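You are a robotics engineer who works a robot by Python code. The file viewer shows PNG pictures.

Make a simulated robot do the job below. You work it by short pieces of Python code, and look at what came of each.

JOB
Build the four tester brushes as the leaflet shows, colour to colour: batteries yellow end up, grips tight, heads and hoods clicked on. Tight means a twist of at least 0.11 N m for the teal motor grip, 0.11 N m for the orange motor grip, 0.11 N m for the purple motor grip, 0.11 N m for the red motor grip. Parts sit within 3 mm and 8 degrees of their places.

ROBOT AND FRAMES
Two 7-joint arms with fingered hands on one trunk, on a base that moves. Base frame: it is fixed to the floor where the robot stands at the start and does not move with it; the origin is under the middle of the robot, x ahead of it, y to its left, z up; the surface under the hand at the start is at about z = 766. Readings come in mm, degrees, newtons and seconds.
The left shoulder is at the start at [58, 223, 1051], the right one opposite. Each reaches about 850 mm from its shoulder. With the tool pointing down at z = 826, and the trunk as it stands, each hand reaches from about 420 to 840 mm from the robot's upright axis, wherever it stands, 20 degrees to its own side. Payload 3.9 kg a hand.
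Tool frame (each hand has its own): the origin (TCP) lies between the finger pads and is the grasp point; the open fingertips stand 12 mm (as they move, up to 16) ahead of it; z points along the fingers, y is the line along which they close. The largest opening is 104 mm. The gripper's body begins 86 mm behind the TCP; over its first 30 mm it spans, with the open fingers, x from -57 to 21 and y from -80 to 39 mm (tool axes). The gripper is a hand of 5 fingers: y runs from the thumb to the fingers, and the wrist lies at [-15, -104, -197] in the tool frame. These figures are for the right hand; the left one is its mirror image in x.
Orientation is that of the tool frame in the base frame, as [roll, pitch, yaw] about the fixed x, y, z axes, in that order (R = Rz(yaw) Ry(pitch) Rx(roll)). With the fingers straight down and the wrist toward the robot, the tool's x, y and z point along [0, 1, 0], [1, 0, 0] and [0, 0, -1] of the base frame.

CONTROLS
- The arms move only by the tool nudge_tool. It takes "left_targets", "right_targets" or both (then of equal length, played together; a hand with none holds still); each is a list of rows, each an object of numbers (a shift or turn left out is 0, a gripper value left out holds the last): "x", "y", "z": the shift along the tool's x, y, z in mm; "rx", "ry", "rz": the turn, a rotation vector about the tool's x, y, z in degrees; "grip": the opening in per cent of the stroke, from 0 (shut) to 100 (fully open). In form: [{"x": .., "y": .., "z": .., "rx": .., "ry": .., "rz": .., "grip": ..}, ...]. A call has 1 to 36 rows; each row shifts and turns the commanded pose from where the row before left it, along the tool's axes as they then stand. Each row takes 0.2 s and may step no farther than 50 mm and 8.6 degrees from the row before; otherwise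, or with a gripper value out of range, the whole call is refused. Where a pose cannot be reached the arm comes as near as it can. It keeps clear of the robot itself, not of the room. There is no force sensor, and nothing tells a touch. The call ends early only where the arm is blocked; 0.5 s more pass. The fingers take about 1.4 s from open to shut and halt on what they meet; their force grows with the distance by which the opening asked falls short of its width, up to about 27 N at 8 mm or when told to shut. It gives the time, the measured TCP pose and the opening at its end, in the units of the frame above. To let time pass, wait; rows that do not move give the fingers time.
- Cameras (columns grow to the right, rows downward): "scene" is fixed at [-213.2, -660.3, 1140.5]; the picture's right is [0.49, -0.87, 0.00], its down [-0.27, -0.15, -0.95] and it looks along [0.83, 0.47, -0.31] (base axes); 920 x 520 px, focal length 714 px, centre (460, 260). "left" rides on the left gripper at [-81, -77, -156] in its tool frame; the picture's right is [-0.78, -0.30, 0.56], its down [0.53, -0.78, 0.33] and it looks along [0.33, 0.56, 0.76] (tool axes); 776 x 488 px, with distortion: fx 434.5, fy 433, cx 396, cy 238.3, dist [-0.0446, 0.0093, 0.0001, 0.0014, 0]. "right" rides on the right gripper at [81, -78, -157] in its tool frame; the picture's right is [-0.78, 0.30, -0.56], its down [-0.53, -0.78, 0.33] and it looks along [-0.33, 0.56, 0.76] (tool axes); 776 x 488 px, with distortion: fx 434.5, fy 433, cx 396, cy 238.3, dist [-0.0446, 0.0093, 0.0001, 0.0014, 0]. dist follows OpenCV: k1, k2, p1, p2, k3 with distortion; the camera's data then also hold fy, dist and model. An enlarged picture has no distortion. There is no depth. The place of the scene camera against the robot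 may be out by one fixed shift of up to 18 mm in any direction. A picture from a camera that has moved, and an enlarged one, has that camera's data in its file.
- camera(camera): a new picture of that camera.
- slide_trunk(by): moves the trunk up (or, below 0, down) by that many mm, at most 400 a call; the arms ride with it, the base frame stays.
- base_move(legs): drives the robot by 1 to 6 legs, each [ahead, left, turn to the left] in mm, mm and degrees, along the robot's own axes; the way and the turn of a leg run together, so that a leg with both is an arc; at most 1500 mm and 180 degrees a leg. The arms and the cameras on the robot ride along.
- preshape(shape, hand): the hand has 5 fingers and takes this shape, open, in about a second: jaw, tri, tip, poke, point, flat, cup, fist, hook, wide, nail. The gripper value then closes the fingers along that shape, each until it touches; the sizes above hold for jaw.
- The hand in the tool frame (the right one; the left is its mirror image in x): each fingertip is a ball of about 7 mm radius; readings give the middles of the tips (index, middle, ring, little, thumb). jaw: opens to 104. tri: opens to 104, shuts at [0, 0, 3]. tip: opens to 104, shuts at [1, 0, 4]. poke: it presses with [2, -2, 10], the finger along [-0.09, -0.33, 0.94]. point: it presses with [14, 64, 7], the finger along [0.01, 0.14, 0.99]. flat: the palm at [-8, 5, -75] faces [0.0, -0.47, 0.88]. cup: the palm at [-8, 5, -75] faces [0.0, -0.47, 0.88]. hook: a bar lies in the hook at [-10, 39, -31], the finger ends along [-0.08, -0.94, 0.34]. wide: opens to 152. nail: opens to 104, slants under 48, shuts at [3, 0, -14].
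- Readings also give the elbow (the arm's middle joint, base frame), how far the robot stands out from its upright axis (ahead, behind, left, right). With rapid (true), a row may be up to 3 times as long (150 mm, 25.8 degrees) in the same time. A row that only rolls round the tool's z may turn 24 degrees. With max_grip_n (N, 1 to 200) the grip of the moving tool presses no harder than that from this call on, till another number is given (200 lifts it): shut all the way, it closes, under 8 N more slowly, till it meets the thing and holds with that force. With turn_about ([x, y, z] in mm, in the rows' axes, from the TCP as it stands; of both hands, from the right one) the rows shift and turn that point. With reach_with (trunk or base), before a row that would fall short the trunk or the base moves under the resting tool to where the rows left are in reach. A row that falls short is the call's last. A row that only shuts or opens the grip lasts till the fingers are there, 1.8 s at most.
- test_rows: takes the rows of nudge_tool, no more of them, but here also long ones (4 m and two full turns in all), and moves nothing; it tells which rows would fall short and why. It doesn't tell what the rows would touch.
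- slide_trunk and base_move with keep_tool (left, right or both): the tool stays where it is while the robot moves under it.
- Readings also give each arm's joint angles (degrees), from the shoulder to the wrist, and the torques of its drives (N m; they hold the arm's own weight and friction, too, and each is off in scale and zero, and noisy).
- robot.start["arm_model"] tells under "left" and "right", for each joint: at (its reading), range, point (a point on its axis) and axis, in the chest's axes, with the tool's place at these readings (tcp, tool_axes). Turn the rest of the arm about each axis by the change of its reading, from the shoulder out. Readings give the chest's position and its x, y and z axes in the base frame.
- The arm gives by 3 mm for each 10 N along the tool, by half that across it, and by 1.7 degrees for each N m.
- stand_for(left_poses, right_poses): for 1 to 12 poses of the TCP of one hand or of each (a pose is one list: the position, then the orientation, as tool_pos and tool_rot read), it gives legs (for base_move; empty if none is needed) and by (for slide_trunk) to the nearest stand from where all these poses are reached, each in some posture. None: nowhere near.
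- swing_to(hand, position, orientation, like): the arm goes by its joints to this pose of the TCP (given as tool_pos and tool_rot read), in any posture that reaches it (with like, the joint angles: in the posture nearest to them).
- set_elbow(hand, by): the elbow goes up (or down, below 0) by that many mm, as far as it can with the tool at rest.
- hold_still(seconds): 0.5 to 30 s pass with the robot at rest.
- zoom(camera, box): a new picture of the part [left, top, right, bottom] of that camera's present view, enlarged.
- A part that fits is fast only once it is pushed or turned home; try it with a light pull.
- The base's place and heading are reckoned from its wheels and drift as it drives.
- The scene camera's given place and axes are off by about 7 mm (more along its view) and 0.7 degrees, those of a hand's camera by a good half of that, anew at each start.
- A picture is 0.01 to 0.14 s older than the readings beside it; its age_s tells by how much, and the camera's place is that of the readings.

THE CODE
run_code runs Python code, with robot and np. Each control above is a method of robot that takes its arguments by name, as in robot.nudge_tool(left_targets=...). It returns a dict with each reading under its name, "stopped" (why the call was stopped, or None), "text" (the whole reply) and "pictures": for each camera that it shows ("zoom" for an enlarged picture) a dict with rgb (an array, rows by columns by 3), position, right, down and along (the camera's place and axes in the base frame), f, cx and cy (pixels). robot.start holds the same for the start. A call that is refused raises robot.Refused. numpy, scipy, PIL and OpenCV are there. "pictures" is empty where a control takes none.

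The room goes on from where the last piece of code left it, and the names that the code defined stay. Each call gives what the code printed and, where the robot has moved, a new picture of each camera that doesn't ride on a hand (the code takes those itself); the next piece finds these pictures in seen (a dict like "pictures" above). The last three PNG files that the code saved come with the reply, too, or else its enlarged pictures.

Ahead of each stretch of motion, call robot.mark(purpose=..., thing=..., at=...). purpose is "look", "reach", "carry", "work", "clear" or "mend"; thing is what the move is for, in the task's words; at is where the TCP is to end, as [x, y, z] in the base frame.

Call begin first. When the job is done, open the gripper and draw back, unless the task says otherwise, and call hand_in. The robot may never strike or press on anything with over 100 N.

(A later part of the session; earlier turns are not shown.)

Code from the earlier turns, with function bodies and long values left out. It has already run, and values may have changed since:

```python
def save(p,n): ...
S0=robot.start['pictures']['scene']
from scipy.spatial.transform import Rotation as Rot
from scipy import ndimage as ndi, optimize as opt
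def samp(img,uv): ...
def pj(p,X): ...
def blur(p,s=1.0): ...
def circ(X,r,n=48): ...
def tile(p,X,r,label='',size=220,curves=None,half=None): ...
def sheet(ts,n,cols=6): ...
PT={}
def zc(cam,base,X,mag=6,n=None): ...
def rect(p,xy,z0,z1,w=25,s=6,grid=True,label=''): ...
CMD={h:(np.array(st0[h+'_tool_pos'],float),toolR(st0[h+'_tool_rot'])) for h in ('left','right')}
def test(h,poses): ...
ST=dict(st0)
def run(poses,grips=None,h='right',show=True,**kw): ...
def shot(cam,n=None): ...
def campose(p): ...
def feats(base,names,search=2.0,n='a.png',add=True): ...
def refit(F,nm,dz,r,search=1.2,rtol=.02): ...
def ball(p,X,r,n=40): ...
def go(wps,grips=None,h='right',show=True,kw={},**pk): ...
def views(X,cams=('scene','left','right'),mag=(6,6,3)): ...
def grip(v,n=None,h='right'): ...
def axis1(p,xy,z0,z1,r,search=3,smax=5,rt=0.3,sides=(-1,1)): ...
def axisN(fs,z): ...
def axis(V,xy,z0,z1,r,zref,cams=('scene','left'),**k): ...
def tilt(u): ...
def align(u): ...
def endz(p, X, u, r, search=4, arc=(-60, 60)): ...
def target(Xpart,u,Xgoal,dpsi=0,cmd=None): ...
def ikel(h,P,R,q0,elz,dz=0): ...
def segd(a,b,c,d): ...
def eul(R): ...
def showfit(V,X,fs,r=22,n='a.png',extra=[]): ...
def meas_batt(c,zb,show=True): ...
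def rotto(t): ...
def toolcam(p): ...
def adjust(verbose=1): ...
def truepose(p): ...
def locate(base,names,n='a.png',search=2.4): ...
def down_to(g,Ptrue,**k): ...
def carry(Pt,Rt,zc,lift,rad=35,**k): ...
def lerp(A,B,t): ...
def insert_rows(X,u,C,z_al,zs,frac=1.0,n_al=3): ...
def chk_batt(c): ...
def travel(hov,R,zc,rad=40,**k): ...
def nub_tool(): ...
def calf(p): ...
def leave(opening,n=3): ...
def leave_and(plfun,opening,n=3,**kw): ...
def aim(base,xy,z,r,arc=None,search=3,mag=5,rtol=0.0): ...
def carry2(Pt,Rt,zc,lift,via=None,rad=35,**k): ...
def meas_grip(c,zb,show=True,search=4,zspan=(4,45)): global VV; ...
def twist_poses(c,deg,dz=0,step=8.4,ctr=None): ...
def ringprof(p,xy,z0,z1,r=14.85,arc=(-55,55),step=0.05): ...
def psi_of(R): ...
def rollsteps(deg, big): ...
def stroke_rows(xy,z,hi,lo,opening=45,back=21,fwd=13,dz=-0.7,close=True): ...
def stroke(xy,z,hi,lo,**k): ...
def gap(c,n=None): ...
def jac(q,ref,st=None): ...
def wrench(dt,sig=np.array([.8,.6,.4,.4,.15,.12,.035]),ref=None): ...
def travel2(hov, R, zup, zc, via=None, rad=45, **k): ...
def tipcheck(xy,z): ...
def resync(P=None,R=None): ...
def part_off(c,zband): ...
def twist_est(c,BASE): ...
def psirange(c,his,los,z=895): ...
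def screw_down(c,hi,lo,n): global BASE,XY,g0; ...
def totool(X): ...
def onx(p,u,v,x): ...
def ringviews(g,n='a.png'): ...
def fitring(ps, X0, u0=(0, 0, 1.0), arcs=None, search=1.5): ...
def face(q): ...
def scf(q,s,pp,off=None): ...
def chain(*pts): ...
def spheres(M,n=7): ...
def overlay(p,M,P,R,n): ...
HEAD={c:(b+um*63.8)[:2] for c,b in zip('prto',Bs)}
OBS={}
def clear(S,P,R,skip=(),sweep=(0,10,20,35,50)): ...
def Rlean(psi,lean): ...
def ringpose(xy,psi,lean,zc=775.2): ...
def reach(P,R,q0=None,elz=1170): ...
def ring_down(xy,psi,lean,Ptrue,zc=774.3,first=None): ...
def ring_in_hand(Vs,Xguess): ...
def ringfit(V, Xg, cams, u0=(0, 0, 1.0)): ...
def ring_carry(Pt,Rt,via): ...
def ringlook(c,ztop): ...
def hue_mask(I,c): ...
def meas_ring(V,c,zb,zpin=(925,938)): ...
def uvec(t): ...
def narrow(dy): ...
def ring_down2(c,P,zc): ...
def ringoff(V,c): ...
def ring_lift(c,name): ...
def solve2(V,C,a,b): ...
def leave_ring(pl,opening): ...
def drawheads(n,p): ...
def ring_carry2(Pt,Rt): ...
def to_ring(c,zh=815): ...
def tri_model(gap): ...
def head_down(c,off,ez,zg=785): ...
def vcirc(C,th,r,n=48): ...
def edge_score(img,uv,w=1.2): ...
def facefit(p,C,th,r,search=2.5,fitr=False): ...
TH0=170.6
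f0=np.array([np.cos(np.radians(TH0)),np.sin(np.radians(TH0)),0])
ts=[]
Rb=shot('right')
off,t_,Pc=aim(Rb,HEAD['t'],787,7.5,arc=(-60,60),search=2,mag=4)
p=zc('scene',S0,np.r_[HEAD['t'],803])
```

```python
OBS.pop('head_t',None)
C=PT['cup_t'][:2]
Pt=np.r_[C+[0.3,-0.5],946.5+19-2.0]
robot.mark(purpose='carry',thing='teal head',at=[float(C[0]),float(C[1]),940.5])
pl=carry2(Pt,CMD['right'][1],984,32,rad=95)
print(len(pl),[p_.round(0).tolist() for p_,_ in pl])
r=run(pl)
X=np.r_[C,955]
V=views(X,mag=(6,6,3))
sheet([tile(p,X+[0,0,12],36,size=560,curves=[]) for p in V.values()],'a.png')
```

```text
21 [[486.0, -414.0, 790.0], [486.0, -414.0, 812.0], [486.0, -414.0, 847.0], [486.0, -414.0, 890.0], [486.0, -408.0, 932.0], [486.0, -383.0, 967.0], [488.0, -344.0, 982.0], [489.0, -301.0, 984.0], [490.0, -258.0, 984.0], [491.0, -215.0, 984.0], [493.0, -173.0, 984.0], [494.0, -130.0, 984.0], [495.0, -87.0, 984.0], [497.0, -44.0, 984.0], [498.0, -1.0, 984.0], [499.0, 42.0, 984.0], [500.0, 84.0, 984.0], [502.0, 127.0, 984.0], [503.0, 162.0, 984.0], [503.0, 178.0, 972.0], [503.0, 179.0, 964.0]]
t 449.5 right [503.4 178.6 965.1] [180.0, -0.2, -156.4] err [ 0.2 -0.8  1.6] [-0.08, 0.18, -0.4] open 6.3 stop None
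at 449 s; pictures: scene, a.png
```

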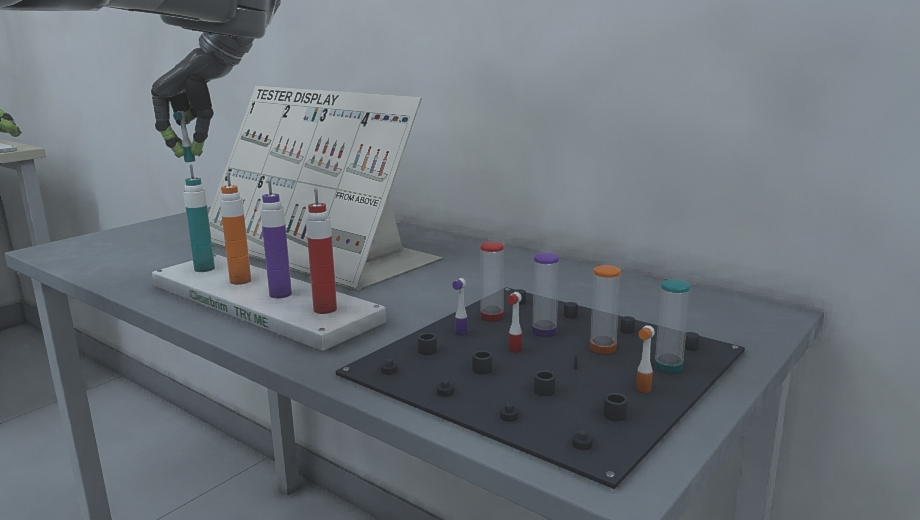

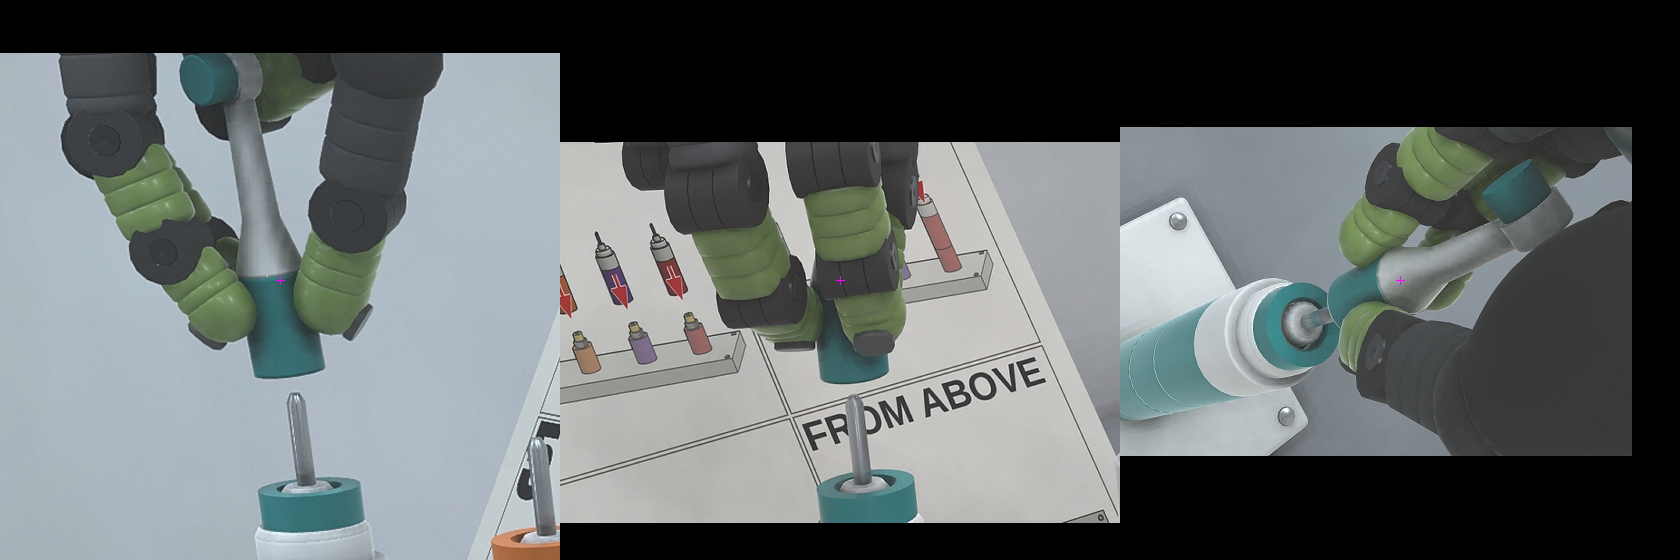

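```python
def headfit(c,zb,show=True,pinz=(924,938),basez=(0.8,5),neckcams=('scene','right'),facecams=('scene',)):
    C=PT['cup_'+c][:2]; X=np.r_[C,zb+8]
    V=views(X,mag=(6,6,3)); a={}; cur={k:[] for k in V}
    for k in ('scene','left'):
        p=V[k]; fp=axis1(p,C,*pinz,2.0,search=3,smax=0,rt=.2) if pinz else None; fr=axis1(p,C,886,901,14.85,search=3,smax=0,rt=.2)
        fb=axis1(p,C,zb+basez[0],zb+basez[1],7.5,search=5,smax=0,rt=.15)
        ze=endz(p,np.r_[C,zb]+fb['e']*fb['q'][0],np.array([0,0,1.]),7.5,search=3.5,arc=(-70,70))
        a[k]=fb['q'][0]-(fp or fr)['q'][0]; cur[k]+=fb['edges']+(fp['edges'] if fp else [])
        print(k,'pin',fp and fp['q'].round(2).tolist(),'body',fr['q'].round(2).tolist(),'base',fb['q'].round(2).tolist(),'zb',round(ze,2))
        if k=='scene': zs_=ze; base_s=fb['q'][0]; ref_s=(fp or fr)['q'][0]
    d=solve2(V,np.r_[C,zb],a['scene'],a['left']); B=C+d
    # tilt: scene neck against base; hand camera along the head
    ps=zc('scene',S0,np.r_[C,zb+45]); fn=axis1(ps,C,zs_+38,zs_+55,3.6,search=5,smax=0,rt=.3)
    t_s=np.degrees((fn['q'][0]-base_s)/(46.5-np.mean(basez)))
    Cf,q,s,e1=facefit(ps,np.r_[C,zs_+65]+fn['e']*(base_s+np.radians(t_s)*62)+9.5*f0,TH0,5.55,search=3)
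    lat=(Cf-np.r_[C,0])@fn['e']-(base_s+np.radians(t_s)*62)
    th=[t for t in np.arange(140,200,.1)]; th=min(th,key=lambda t:abs(9.5*(np.cos(np.radians(t))*fn['e'][0]+np.sin(np.radians(t))*fn['e'][1])-lat))
    print('offset base-pin',d.round(2).tolist(),'scene tilt',round(t_s,2),'e',fn['e'].round(2),'facing',round(th,1),'(want',TH0,') face z',round(Cf[2],1))
    ts=[tile(V[k],np.r_[C,zb-6],16,size=400,curves=cur[k]) for k in ('scene','left')]+[tile(ps,np.r_[C,zb+50],16,size=400,curves=fn['edges']+[vcirc(Cf,TH0,5.55)])]
    return dict(V=V,d=d,zb=zs_,t_s=t_s,e_s=fn['e'],th=th,ts=ts)
H=headfit('t',946.5)
# hand camera: base top circle and disc
Rb=shot('right'); Pc,Rc=campose(Rb)
zt=Pc[2]+(787-784.3)
off,t_,Pc=aim(Rb,Pc[:2],zt,7.5,arc=(-60,60),search=2,mag=4); print('in tool',Rc[:2,:2].T@off)
pr=zc('right',Rb,np.r_[Pc[:2]+off,zt+15],mag=2.5)
fn=axis1(pr,Pc[:2]+off,zt+16,zt+32,3.7,search=3,smax=0,rt=.3); print('neck right',fn['q'],fn['e'],'tilt',np.degrees(fn['q'][0]/24))
sheet(H['ts']+[tile(pr,np.r_[Pc[:2]+off,zt+15],18,size=400,curves=fn['edges']+[circ(np.r_[Pc[:2]+off,zt],7.5)])],'a.png')
```

```text
scene pin [-0.05, 0.0, 1.95] body [-0.23, 0.0, 14.85] base [-0.55, 0.0, 7.45] zb 946.9
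left pin [-0.13, 0.0, 2.0] body [2.4, 0.0, 15.15] base [0.77, 0.0, 7.4] zb 945.4
offset base-pin [-0.94, -0.34] scene tilt -3.19 e [ 0.8 -0.6  0. ] facing 174.6 (want 170.6 ) face z 1011.4
circle [503.2 179.9 969.1] 7.5 5.7 tcp [503.9 178.4 966.4] offset [-0.67, 1.56]
in tool [-0.   1.7]
neck right [-1.4  0.   3.5] [ 0.9 -0.4  0. ] tilt -3.401936908589263
at 449 s; pictures: a.png
```

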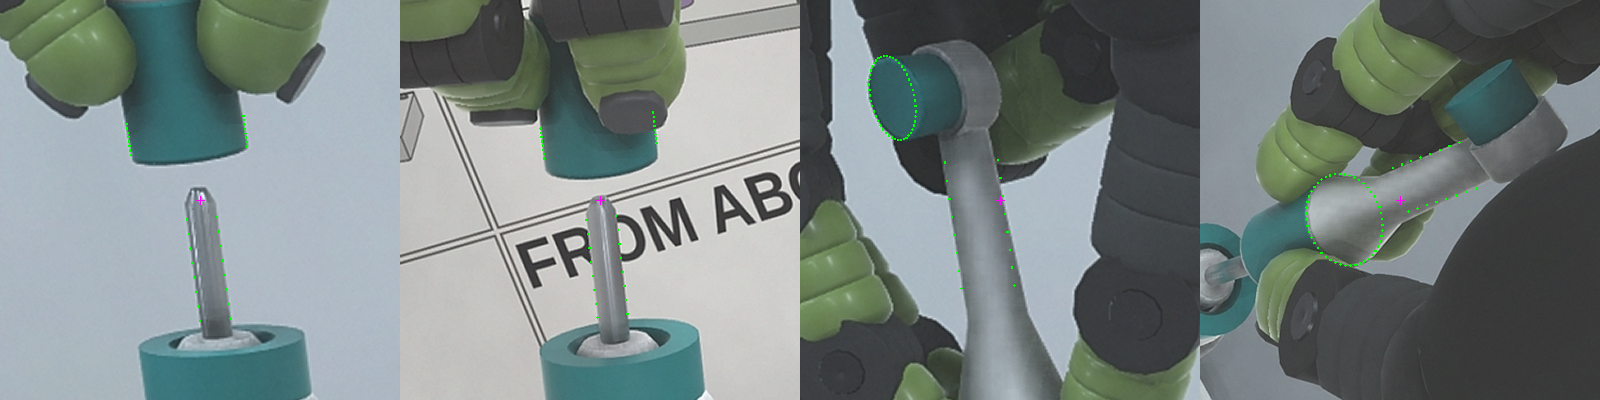

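```python
def facefit_z(p,C,th,r,search=4):
    img=blur(p,1.0); U=vcirc(np.zeros(3),th,r)
    def sc(Q): return edge_score(img,pj(p,C+np.c_[Q,0*Q[:,0]][:,None]+U[None]))
    g=np.arange(-search,search+.01,.15); Q=np.array(np.meshgrid(g,g)).reshape(2,-1).T; q=Q[sc(Q).argmax()]
    Q=q+np.array(np.meshgrid(np.arange(-.15,.16,.03),np.arange(-.15,.16,.03))).reshape(2,-1).T; v=sc(Q); q=Q[v.argmax()]
    return C+np.r_[q,0],v.max()
B=np.r_[Pc[:2]+off,zt]
pr2=zc('right',Rb,B+[0,0,40]+5*f0,mag=3.5)
Cf,s=facefit_z(pr2,B+[0,0,43.7]+9.5*f0,TH0+2,5.55,search=5)
print(Cf-B,s,'tilt',np.degrees((Cf-B-9.5*f0)[:2]/43.7))
sheet([tile(pr2,Cf,10,size=500,curves=[vcirc(Cf,TH0+2,5.55),vcirc(Cf-6.5*f0,TH0+2,6.5),vcirc(Cf-12.5*f0,TH0+2,6.5)])],'a.png')
```

```text
[-5.7 -2.  43.7] 3.1809177 tilt [ 4.8 -4.7]
at 449 s; pictures: a.png
```

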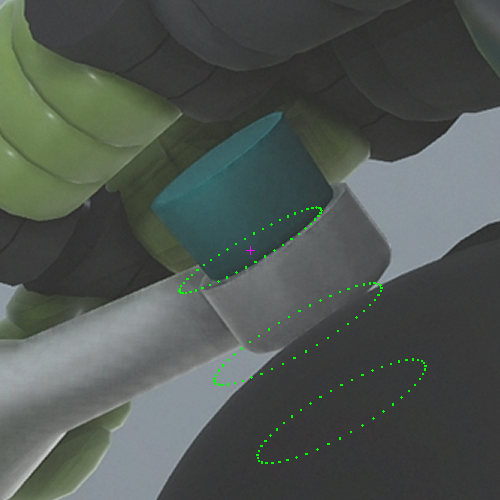

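```python
def hmodel(t,th):
    # rotation of head frame (x facing) for tilt t (deg, xy) and facing th
    return align(uvec(np.array(t,float))).T@Rot.from_euler('z',th,degrees=True).as_matrix()
aa=np.linspace(0,2*np.pi,48,endpoint=False)
def hring(x,r,zc=65.0): return np.c_[x+0*aa,r*np.cos(aa),zc+r*np.sin(aa)]
def sil(p,A,B_,ra,rb,n=8):
    ax=(B_-A)/np.linalg.norm(B_-A); out=[]
    d=(A+B_)/2-p['position']; e=np.cross(d,ax); e/=np.linalg.norm(e)
    for sg in(-1,1): out.append(np.array([A+(B_-A)*t+sg*(ra+(rb-ra)*t)*e for t in np.linspace(0,1,n)]))
    return out
def hcurves(p,B,Rm):
    # B: centre of the base's top circle
    W=lambda x: B+(np.array(x,float)-[0,0,21.3])@Rm.T
    cs=[W(hring(9.5,5.55))]
    cs+=sil(p,W([3.6,0,65]),W([9,0,65]),5.65,5.65,6)+sil(p,W([-2.5,0,65]),W([2.5,0,65]),6.5,6.5,5)
    cs+=sil(p,W([0,0,36]),W([0,0,53]),3.85,3.3,12)
    return cs
def line_score(img,uv,closed):
    t=(np.roll(uv,-1,0)-np.roll(uv,1,0)) if closed else np.gradient(uv,axis=0); n=np.c_[t[:,1],-t[:,0]]; n/=np.linalg.norm(n,axis=1,keepdims=True)+1e-9
    return np.sqrt(np.linalg.norm(samp(img,uv+1.2*n)-samp(img,uv-1.2*n),axis=-1))
def hscore(ims,q):
    Rm=hmodel(q[:2],q[2]); s=0
    for p,img,B in ims:
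        cs=hcurves(p,B,Rm); s+=np.concatenate([line_score(img,pj(p,c),i==0) for i,c in enumerate(cs)]).mean()
    return s
def hfit(ims,q0,span=(4,4,10)):
    best=None
    for sig in (3.0,1.0):
        I=[(p,blur(p,sig),B) for p,B in ims]
        if best is None:
            o=opt.differential_evolution(lambda q:-hscore(I,q),[(a-s,a+s) for a,s in zip(q0,span)],seed=1,popsize=14,maxiter=22,tol=1e-3,polish=False); best=o.x
        o=opt.minimize(lambda q:-hscore(I,q),best,method='Nelder-Mead',options=dict(initial_simplex=best+np.r_[np.zeros((1,3)),np.diag([.3,.3,1.5])],xatol=.02,fatol=1e-3)); best=o.x
    return best,-o.fun
prr=zc('right',Rb,B+[0,0,30]+3*f0,mag=2.5)
q,s=hfit([(prr,B)],[-1.5,3,174]); print('right only',q,s)
sheet([tile(prr,B+[0,0,32],18,size=600,curves=hcurves(prr,B,hmodel(q[:2],q[2])))],'a.png')
print('along e_s',q[:2]@H['e_s'][:2])
```

```text
right only [ -2.8   0.3 177.2] 4.5680694580078125
along e_s -2.3814222222169756
at 449 s; pictures: a.png
```

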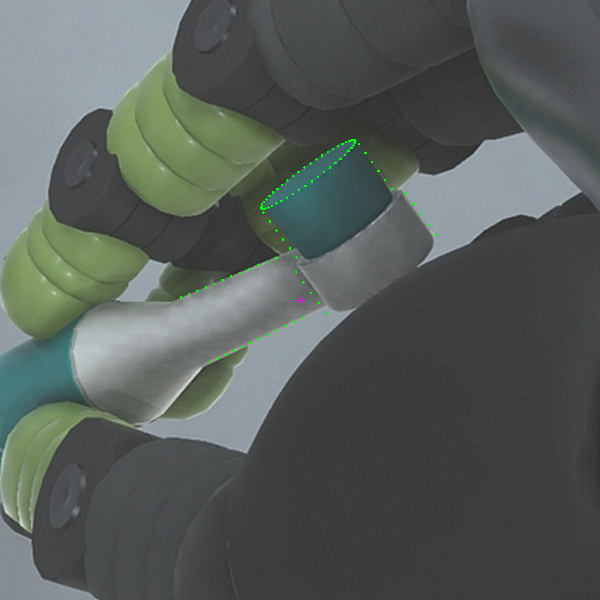

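```python
def facefit_th(p,C,ths,r,search=1.2):
    out=[]
    for th in ths:
        C_,q,s,e1=facefit(p,C,th,r,search=search); out.append((s,th,C_))
    return out
Fs=np.r_[PT['cup_t'][:2],1011.4]+np.r_[-3.9*H['e_s'][:2],0]+9.5*f0
ps=zc('scene',S0,Fs); Fs,_,_,_=facefit(ps,Fs,175,5.55,search=3)
o=facefit_th(ps,Fs,range(162,196,2),5.55,.45); print([(t,round(float(s),2)) for s,t,_ in o]); s,ths,Cs=max(o,key=lambda x:x[0])
Fr=B+hmodel([-2.8,0.8],177)@[9.5,0,43.7]; pr3=zc('right',Rb,Fr-4*f0,mag=6)
o=facefit_th(pr3,Fr,range(166,196,2),5.5,1.2); print([(t,round(float(s),2)) for s,t,_ in o]); s,thr,Cr=max(o,key=lambda x:x[0])
sheet([tile(ps,Fs,7,size=600,curves=[vcirc(Cs,ths,5.55)]),tile(pr3,Fr-3*f0,6.5,size=600,curves=[vcirc(Cr,thr,5.5)])],'a.png')
print(Cr-B)
```

```text
[(162, 4.36), (164, 4.95), (166, 5.35), (168, 5.53), (170, 5.63), (172, 5.81), (174, 6.15), (176, 6.34), (178, 6.23), (180, 5.95), (182, 5.73), (184, 5.57), (186, 5.48), (188, 5.27), (190, 4.88), (192, 4.42), (194, 3.97)]
[(166, 2.44), (168, 2.25), (170, 2.25), (172, 2.23), (174, 2.39), (176, 2.64), (178, 2.84), (180, 2.77), (182, 2.55), (184, 2.35), (186, 2.19), (188, 2.06), (190, 2.0), (192, 1.95), (194, 1.61)]
[-11.4   1.4  43.5]
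at 449 s; pictures: a.png
```

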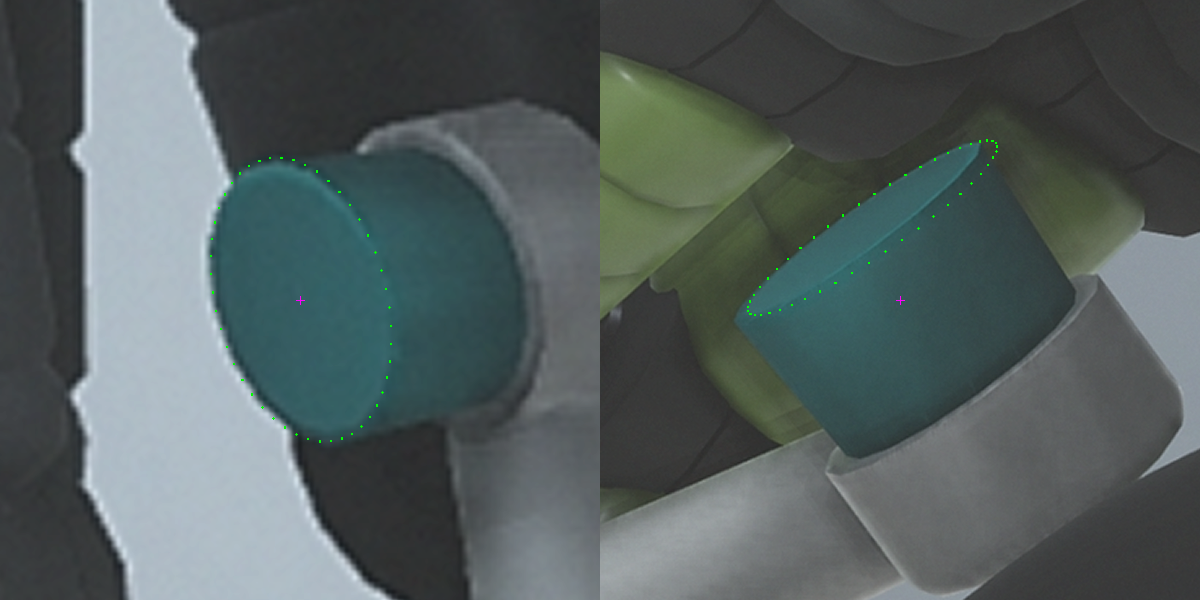

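```python
def head_align(c,H,t,dpsi,z_al=944.0,n=3):
    C=PT['cup_'+c][:2]; u=uvec(np.array(t,float)); X=np.r_[C+H['d']-3*u[:2],H['zb']]
    A=CMD['right']; B_=target(X,u,np.r_[C,z_al],dpsi)
    pl=[lerp(A,B_,t_) for t_ in np.sin(np.linspace(0,1,n+1)[1:]*np.pi/2)]
    print(test('right',pl+[(B_[0]-[0,0,30],B_[1])])['text'][:60])
    return run(pl)
r=head_align('t',H,(-3.0,1.0),-5)
H=headfit('t',944); sheet(H['ts'],'a.png')
```

```text
every row is in reach
right fingertips at the last pose, as 
t 450.6 right [503.9 178.  964.2] [177.7, -2.4, -161.2] err [-0.9 -1.4  3.7] [0.14, 0.12, -0.25] open 5.8 stop None
scene pin [-0.05, 0.0, 1.95] body [-0.2, 0.0, 14.8] base [-1.1, 0.0, 7.4] zb 944.0
left pin [-0.13, 0.0, 2.0] body [1.05, 0.0, 14.55] base [0.8, 0.0, 7.45] zb 942.5
offset base-pin [-1.36, 0.02] scene tilt 1.12 e [ 0.8 -0.6  0. ] facing 172.3 (want 170.6 ) face z 1009.1
at 451 s; pictures: scene, a.png
```

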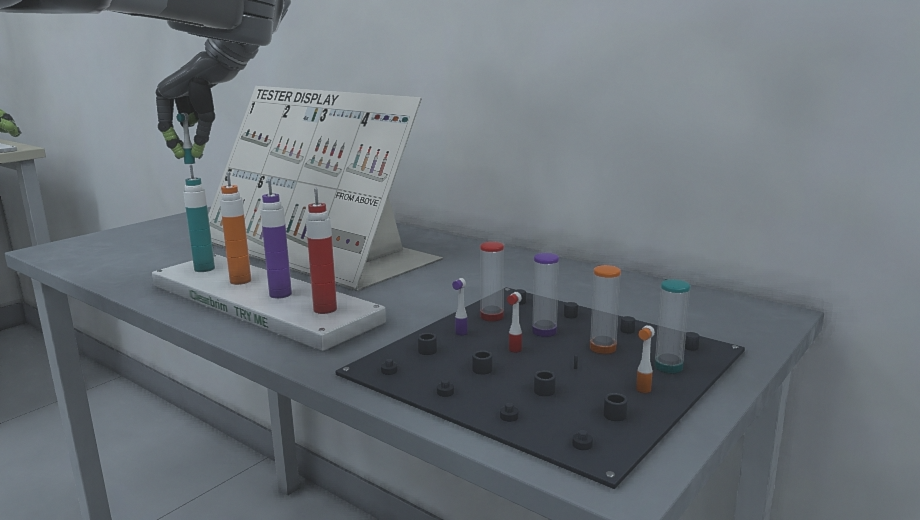

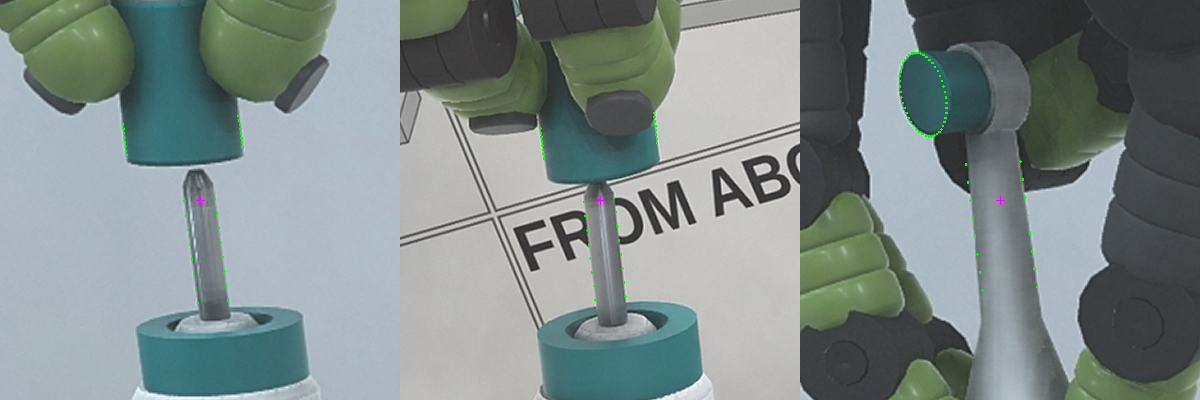

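```python
def shift_rows(dxy,dzs):
    P0,R0=CMD['right']; return [(P0+np.r_[np.array(dxy)*min(1,(i+1)/1.5),dz],R0) for i,dz in enumerate(dzs)]
T0=np.array(ST['right_joint torques'])
r=run(shift_rows([1.45,0],[-0.1,-0.6,-1.6,-3.5,-6,-9,-12]))
print(wrench(np.array(ST['right_joint torques'])-T0)[0].round(2))
H=headfit('t',932,pinz=(923,929)); sheet(H['ts'],'a.png')
```

```text
t 452.5 right [505.8 178.6 953. ] [177.7, -2.3, -161.0] err [-0.4 -0.8  4.5] [0.17, 0.03, -0.05] open 4.8 stop None
[ 0.4  0.  -3.4  0.   0.  -0. ]
scene pin [-0.05, 0.0, 1.95] body [-0.15, 0.0, 14.85] base [0.02, 0.0, 7.35] zb 934.4
left pin [-0.13, 0.0, 2.0] body [-0.3, 0.0, 14.95] base [0.02, 0.0, 7.65] zb 933.2
offset base-pin [-0.04, -0.17] scene tilt 1.68 e [ 0.8 -0.6  0. ] facing 171.6 (want 170.6 ) face z 999.6
at 453 s; pictures: scene, a.png
```

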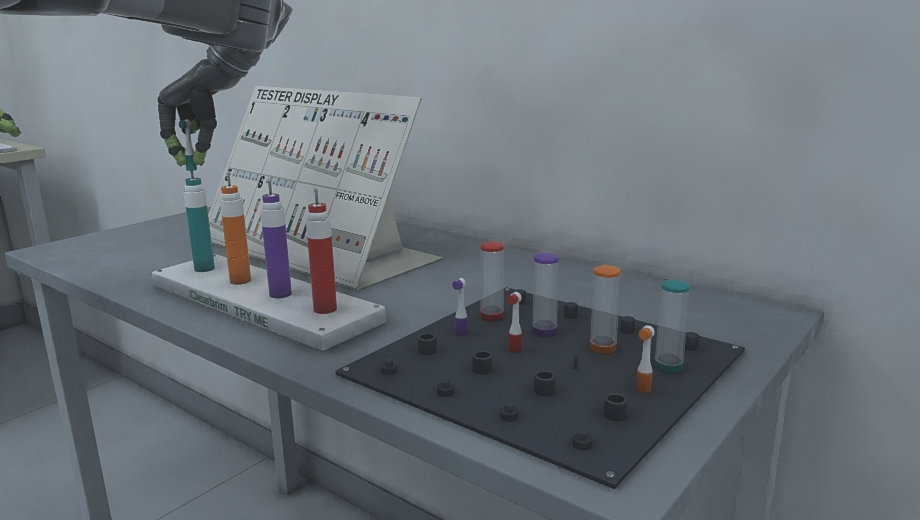

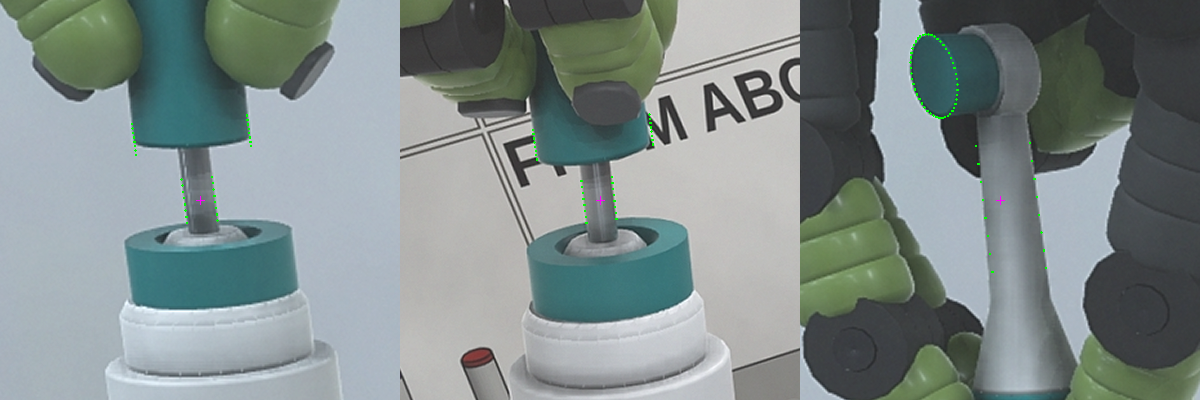

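```python
print(ST['right_fingertips'])
robot.mark(purpose='work',thing='teal head',at=[505,179,939])
T1=np.array(ST['right_joint torques'])
r=run(shift_rows([0,0],[-2,-5,-8,-10]))
print(ST['right_fingertips'],wrench(np.array(ST['right_joint torques'])-T0)[0].round(2))
H=headfit('t',925,pinz=None); sheet(H['ts'],'a.png')
```

```text
[[8.7, 9.3, 3.7], [-8.4, 8.3, 3.3], [-24.3, -4.5, -64.8], [-37.0, -5.4, -70.5], [-0.1, -10.9, 2.5]]
t 453.6 right [505.8 179.1 944.3] [177.6, -2.3, -161.0] err [-0.4 -0.3  5.8] [0.26, 0.06, -0.05] open 6.5 stop None
[[8.7, 9.3, 3.7], [-8.8, 7.9, 3.0], [-24.3, -4.5, -64.8], [-37.0, -5.4, -70.5], [1.1, -10.8, 2.7]] [ 1.2  0.6 -8.5  0.  -0.  -0.1]
scene pin None body [-0.15, 0.0, 14.85] base [-0.03, 0.0, 7.35] zb 927.5
left pin None body [-0.48, 0.0, 14.9] base [-0.48, 0.0, 7.35] zb 927.0
offset base-pin [0.09, -0.09] scene tilt 0.46 e [ 0.8 -0.6  0. ] facing 171.6 (want 170.6 ) face z 992.6
at 454 s; pictures: scene, a.png
```

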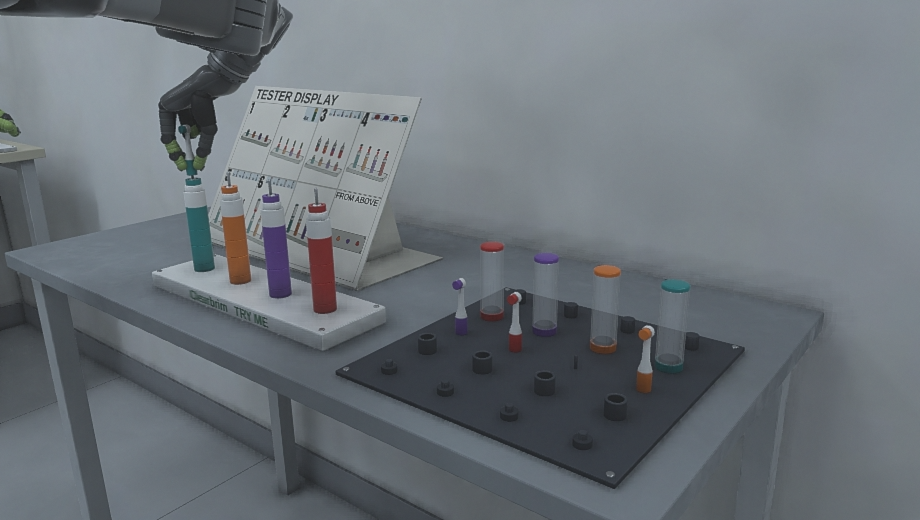

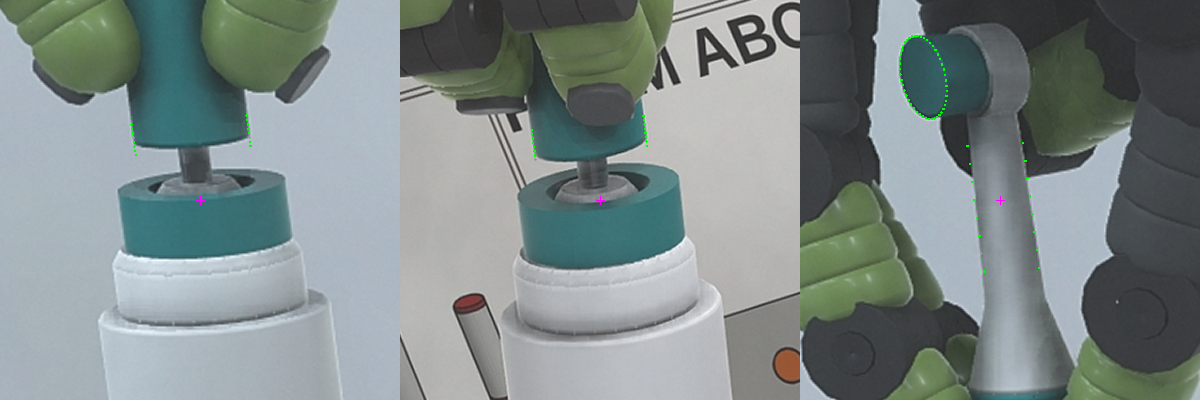

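```python
r=run(shift_rows([0,0],[0,0,-1.5,-3.5,-5.5,-7]),{0:0},max_grip_n=20)
print(ST['right_fingertips'],wrench(np.array(ST['right_joint torques'])-T0)[0].round(2))
H=headfit('t',923,pinz=None); sheet(H['ts'],'a.png')
```

```text
t 455.1 right [505.7 178.6 939.1] [177.5, -2.1, -161.0] err [-0.5 -0.8  7.6] [0.42, -0.1, -0.06] open 4.3 stop None
[[9.4, 8.9, 3.7], [-7.1, 9.5, 4.0], [-24.3, -4.5, -64.8], [-37.0, -5.4, -70.5], [-0.6, -10.1, 2.2]] [ -0.4   1.6 -11.6  -0.   -0.   -0. ]
scene pin None body [0.05, 0.0, 15.05] base [-0.03, 0.0, 7.4] zb 921.2
left pin None body [-0.33, 0.0, 14.95] base [-0.23, 0.0, 7.4] zb 919.8
offset base-pin [-0.12, -0.03] scene tilt -0.39 e [ 0.8 -0.6  0. ] facing 174.6 (want 170.6 ) face z 987.0
at 455 s; pictures: scene, a.png
```

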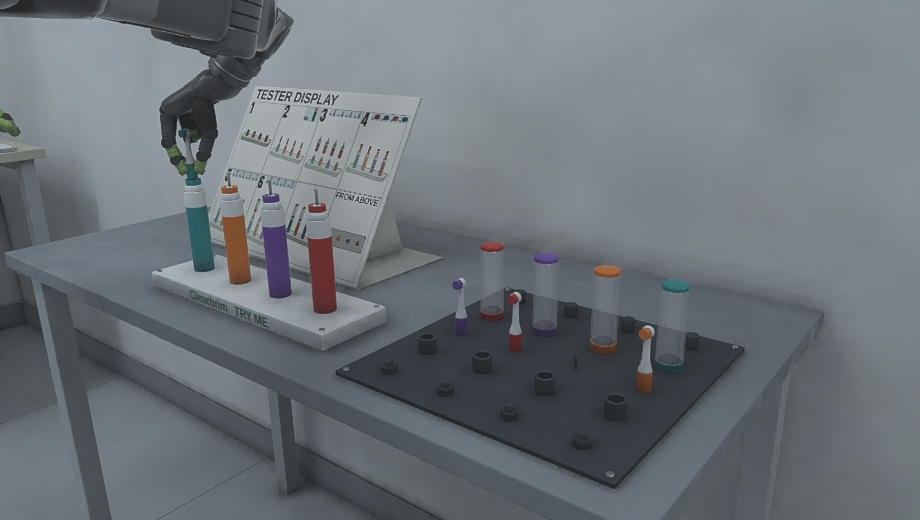

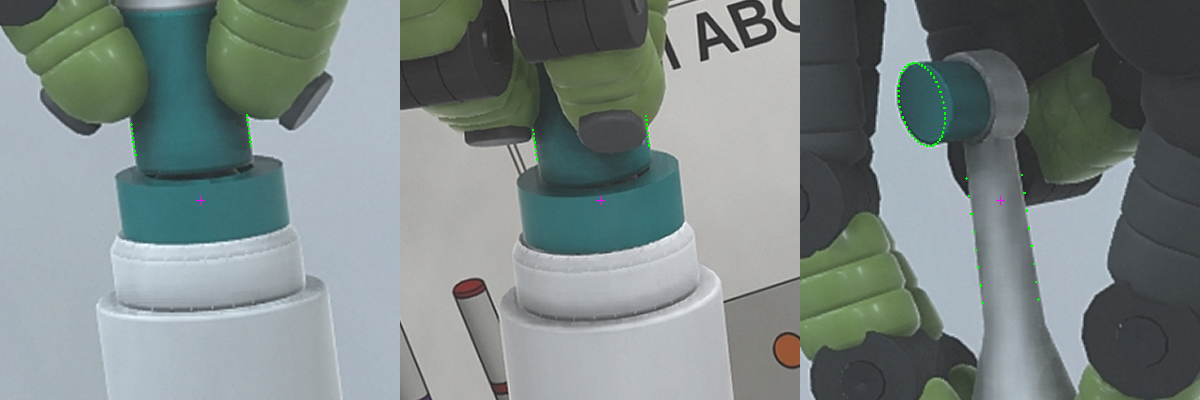

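```python
def headtop(c,z=987.0,n=None):
    C=PT['cup_'+c][:2]; ps=zc('scene',S0,np.r_[C,z-25]); fn=axis1(ps,C,z-27,z-12,3.55,search=3,smax=0,rt=.3)
    pb=zc('scene',S0,np.r_[C,915]); fr=axis1(pb,C,886,901,14.85,search=3,smax=0,rt=.2)
    Cf,q,s,e1=facefit(ps,np.r_[C,z]+fn['e']*fn['q'][0]+9.5*f0,TH0,5.55,search=3)
    lat=(Cf-np.r_[C,0])@fn['e']-fn['q'][0]
    th=min(np.arange(140,200,.1),key=lambda t:abs(9.5*(np.cos(np.radians(t))*fn['e'][0]+np.sin(np.radians(t))*fn['e'][1])-lat))
    print('face z',round(Cf[2],2),'neck lat',round(fn['q'][0]-fr['q'][0],2),'facing',round(th,1),'s',round(s,1))
    return [tile(ps,np.r_[C,z-12],14,size=400,curves=fn['edges']+[vcirc(Cf,TH0,5.55)]),tile(pb,np.r_[C,921],11,size=400,curves=[])]
ts=headtop('t')
r=run(shift_rows([0,0],[-1.5,-3]))
print(ST['right_fingertips'],wrench(np.array(ST['right_joint torques'])-T0)[0].round(2))
ts+=headtop('t'); sheet(ts,'a.png')
```

```text
face z 987.03 neck lat -0.13 facing 173.3 s 6.9
t 455.8 right [505.6 178.9 938.7] [177.5, -2.1, -161.0] err [-0.6 -0.5 10.2] [0.42, -0.1, -0.06] open 4.5 stop None
[[9.4, 8.9, 3.7], [-7.1, 9.5, 4.0], [-24.3, -4.5, -64.8], [-37.0, -5.4, -70.5], [-0.6, -10.1, 2.2]] [ -0.    1.9 -15.8  -0.1  -0.   -0.1]
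face z 986.97 neck lat -0.17 facing 173.0 s 6.8
at 456 s; pictures: scene, a.png
```

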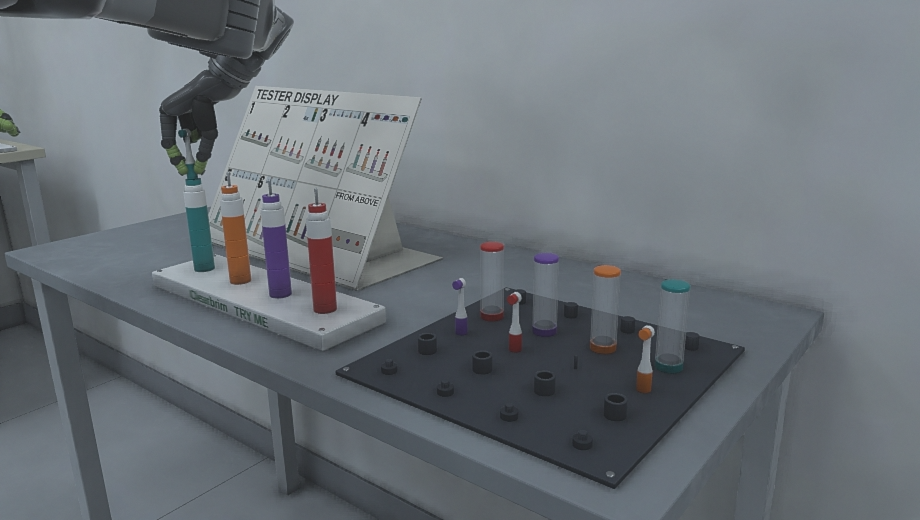

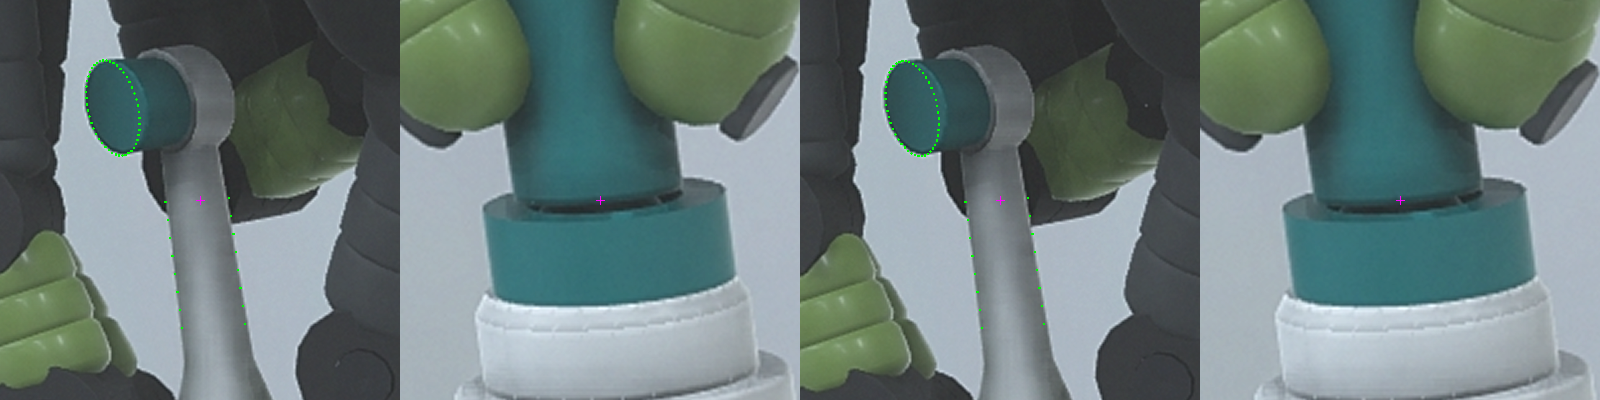

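```python
r=run(shift_rows([0,0],[3,7,10,11.5]))
print(ST['right_fingertips'],wrench(np.array(ST['right_joint torques'])-T0)[0].round(2))
ts=headtop('t'); sheet(ts,'a.png')
```

```text
t 457.1 right [507.1 180.2 941.2] [177.7, -2.5, -160.9] err [0.9 0.8 1.2] [0.1, 0.21, 0.05] open 3.7 stop None
[[9.1, 8.5, 4.1], [-9.0, 8.5, 3.4], [-24.3, -4.5, -64.8], [-37.0, -5.4, -70.5], [1.5, -10.1, 3.4]] [ 3.7  1.7  2.  -0.  -0.  -0.1]
face z 986.88 neck lat 0.32 facing 173.3 s 7.1
at 457 s; pictures: scene, a.png
```

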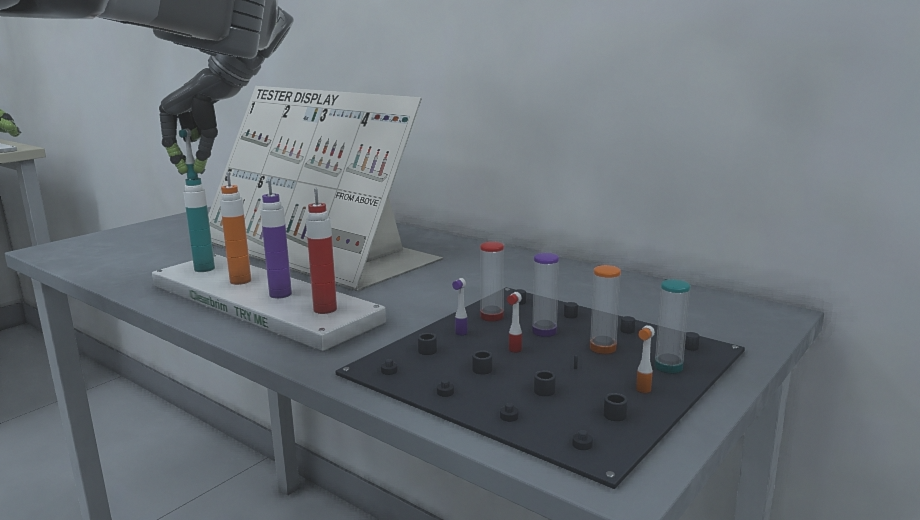

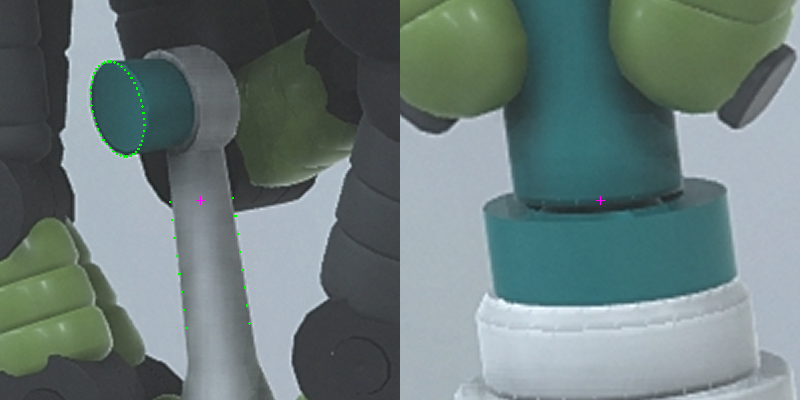

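```python
r=run(shift_rows([0,0],[1.6]))
print(ST['right_fingertips'],wrench(np.array(ST['right_joint torques'])-T0)[0].round(2))
ts=headtop('t'); sheet(ts,'a.png')
```

```text
t 457.9 right [506.9 179.6 940.9] [177.7, -2.4, -161.2] err [ 0.7  0.2 -0.7] [0.14, 0.12, -0.25] open 3.4 stop None
[[7.3, 12.2, 5.9], [-10.0, 6.1, 3.1], [-24.3, -4.5, -64.8], [-37.0, -5.4, -70.5], [3.0, -9.5, 3.5]] [ 1.7  1.1  5.   0.  -0.  -0.2]
face z 987.39 neck lat 0.52 facing 172.7 s 7.0
at 458 s; pictures: scene, a.png
```

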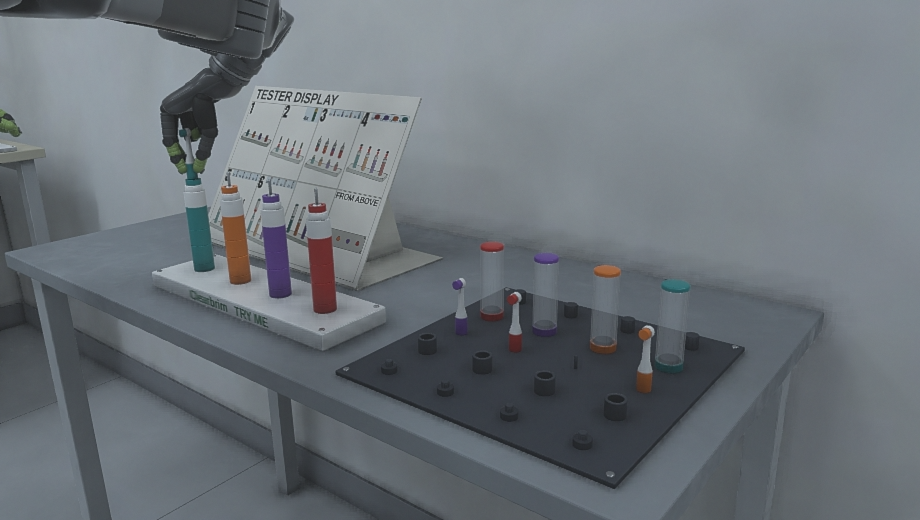

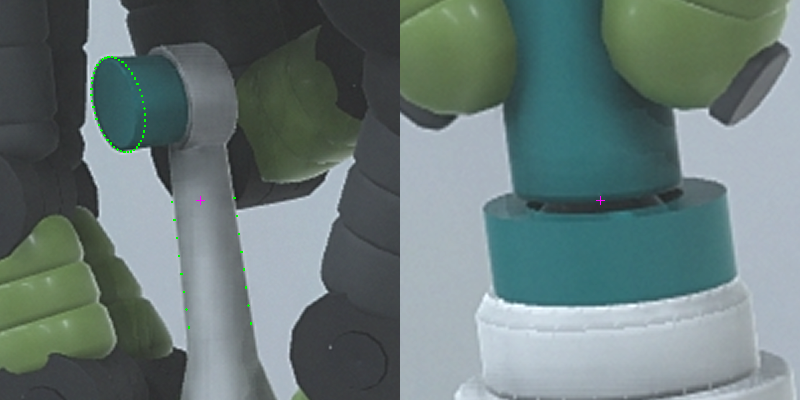

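```python
r=run(shift_rows([-0.4,0],[-1.5,-3.0]))
print(ST['right_fingertips'],wrench(np.array(ST['right_joint torques'])-T0)[0].round(2))
ts=headtop('t'); sheet(ts,'a.png')
```

```text
t 458.4 right [506.5 179.9 940.9] [177.7, -2.4, -161.1] err [0.7 0.5 2.3] [0.14, 0.12, -0.15] open 3.8 stop None
[[9.8, 9.4, 4.3], [-10.0, 6.1, 3.1], [-24.3, -4.5, -64.8], [-37.0, -5.4, -70.5], [2.1, -10.6, 2.5]] [ 1.5  2.   1.3 -0.  -0.  -0. ]
face z 987.83 neck lat 0.2 facing 170.2 s 5.6
at 458 s; pictures: scene, a.png
```

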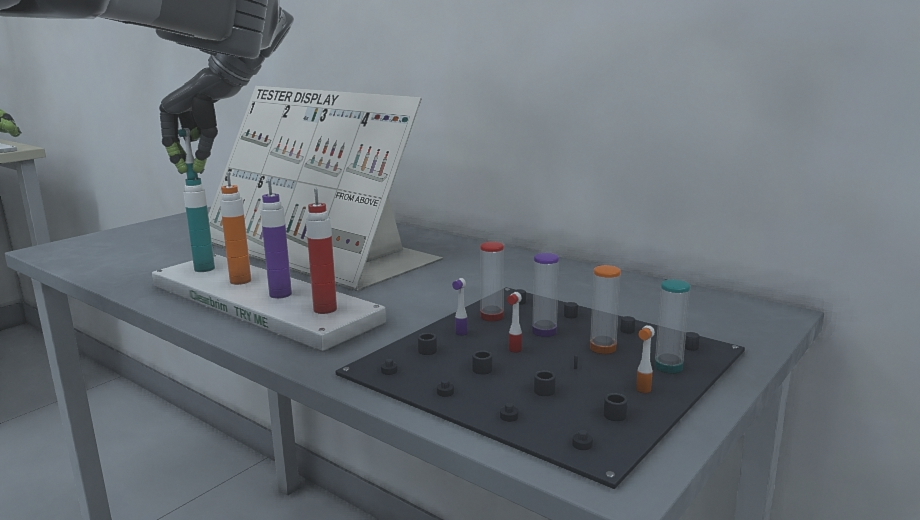

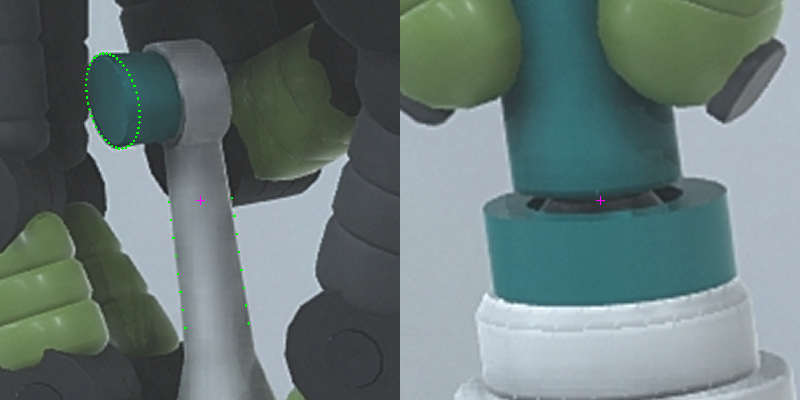

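```python
ims=[]
for c in 'top':
    p=zc('scene',S0,np.r_[PT['cup_'+c][:2],925]); ims.append(rect(p,PT['cup_'+c],905,945,w=14,s=16,label=c))
sheet(ims,'a.png')
Lb=shot('left')
ims=[]
for c in 'top':
    p=zc('left',Lb,np.r_[PT['cup_'+c][:2],925]); ims.append(rect(p,PT['cup_'+c],905,945,w=14,s=16,label=c))
sheet(ims,'b.png')
z=robot.zoom(camera='left',box=[290,220,480,340])['pictures']['zoom']; save(z,'c.png')
```

```text
at 458 s; pictures: a.png, b.png, c.png
```

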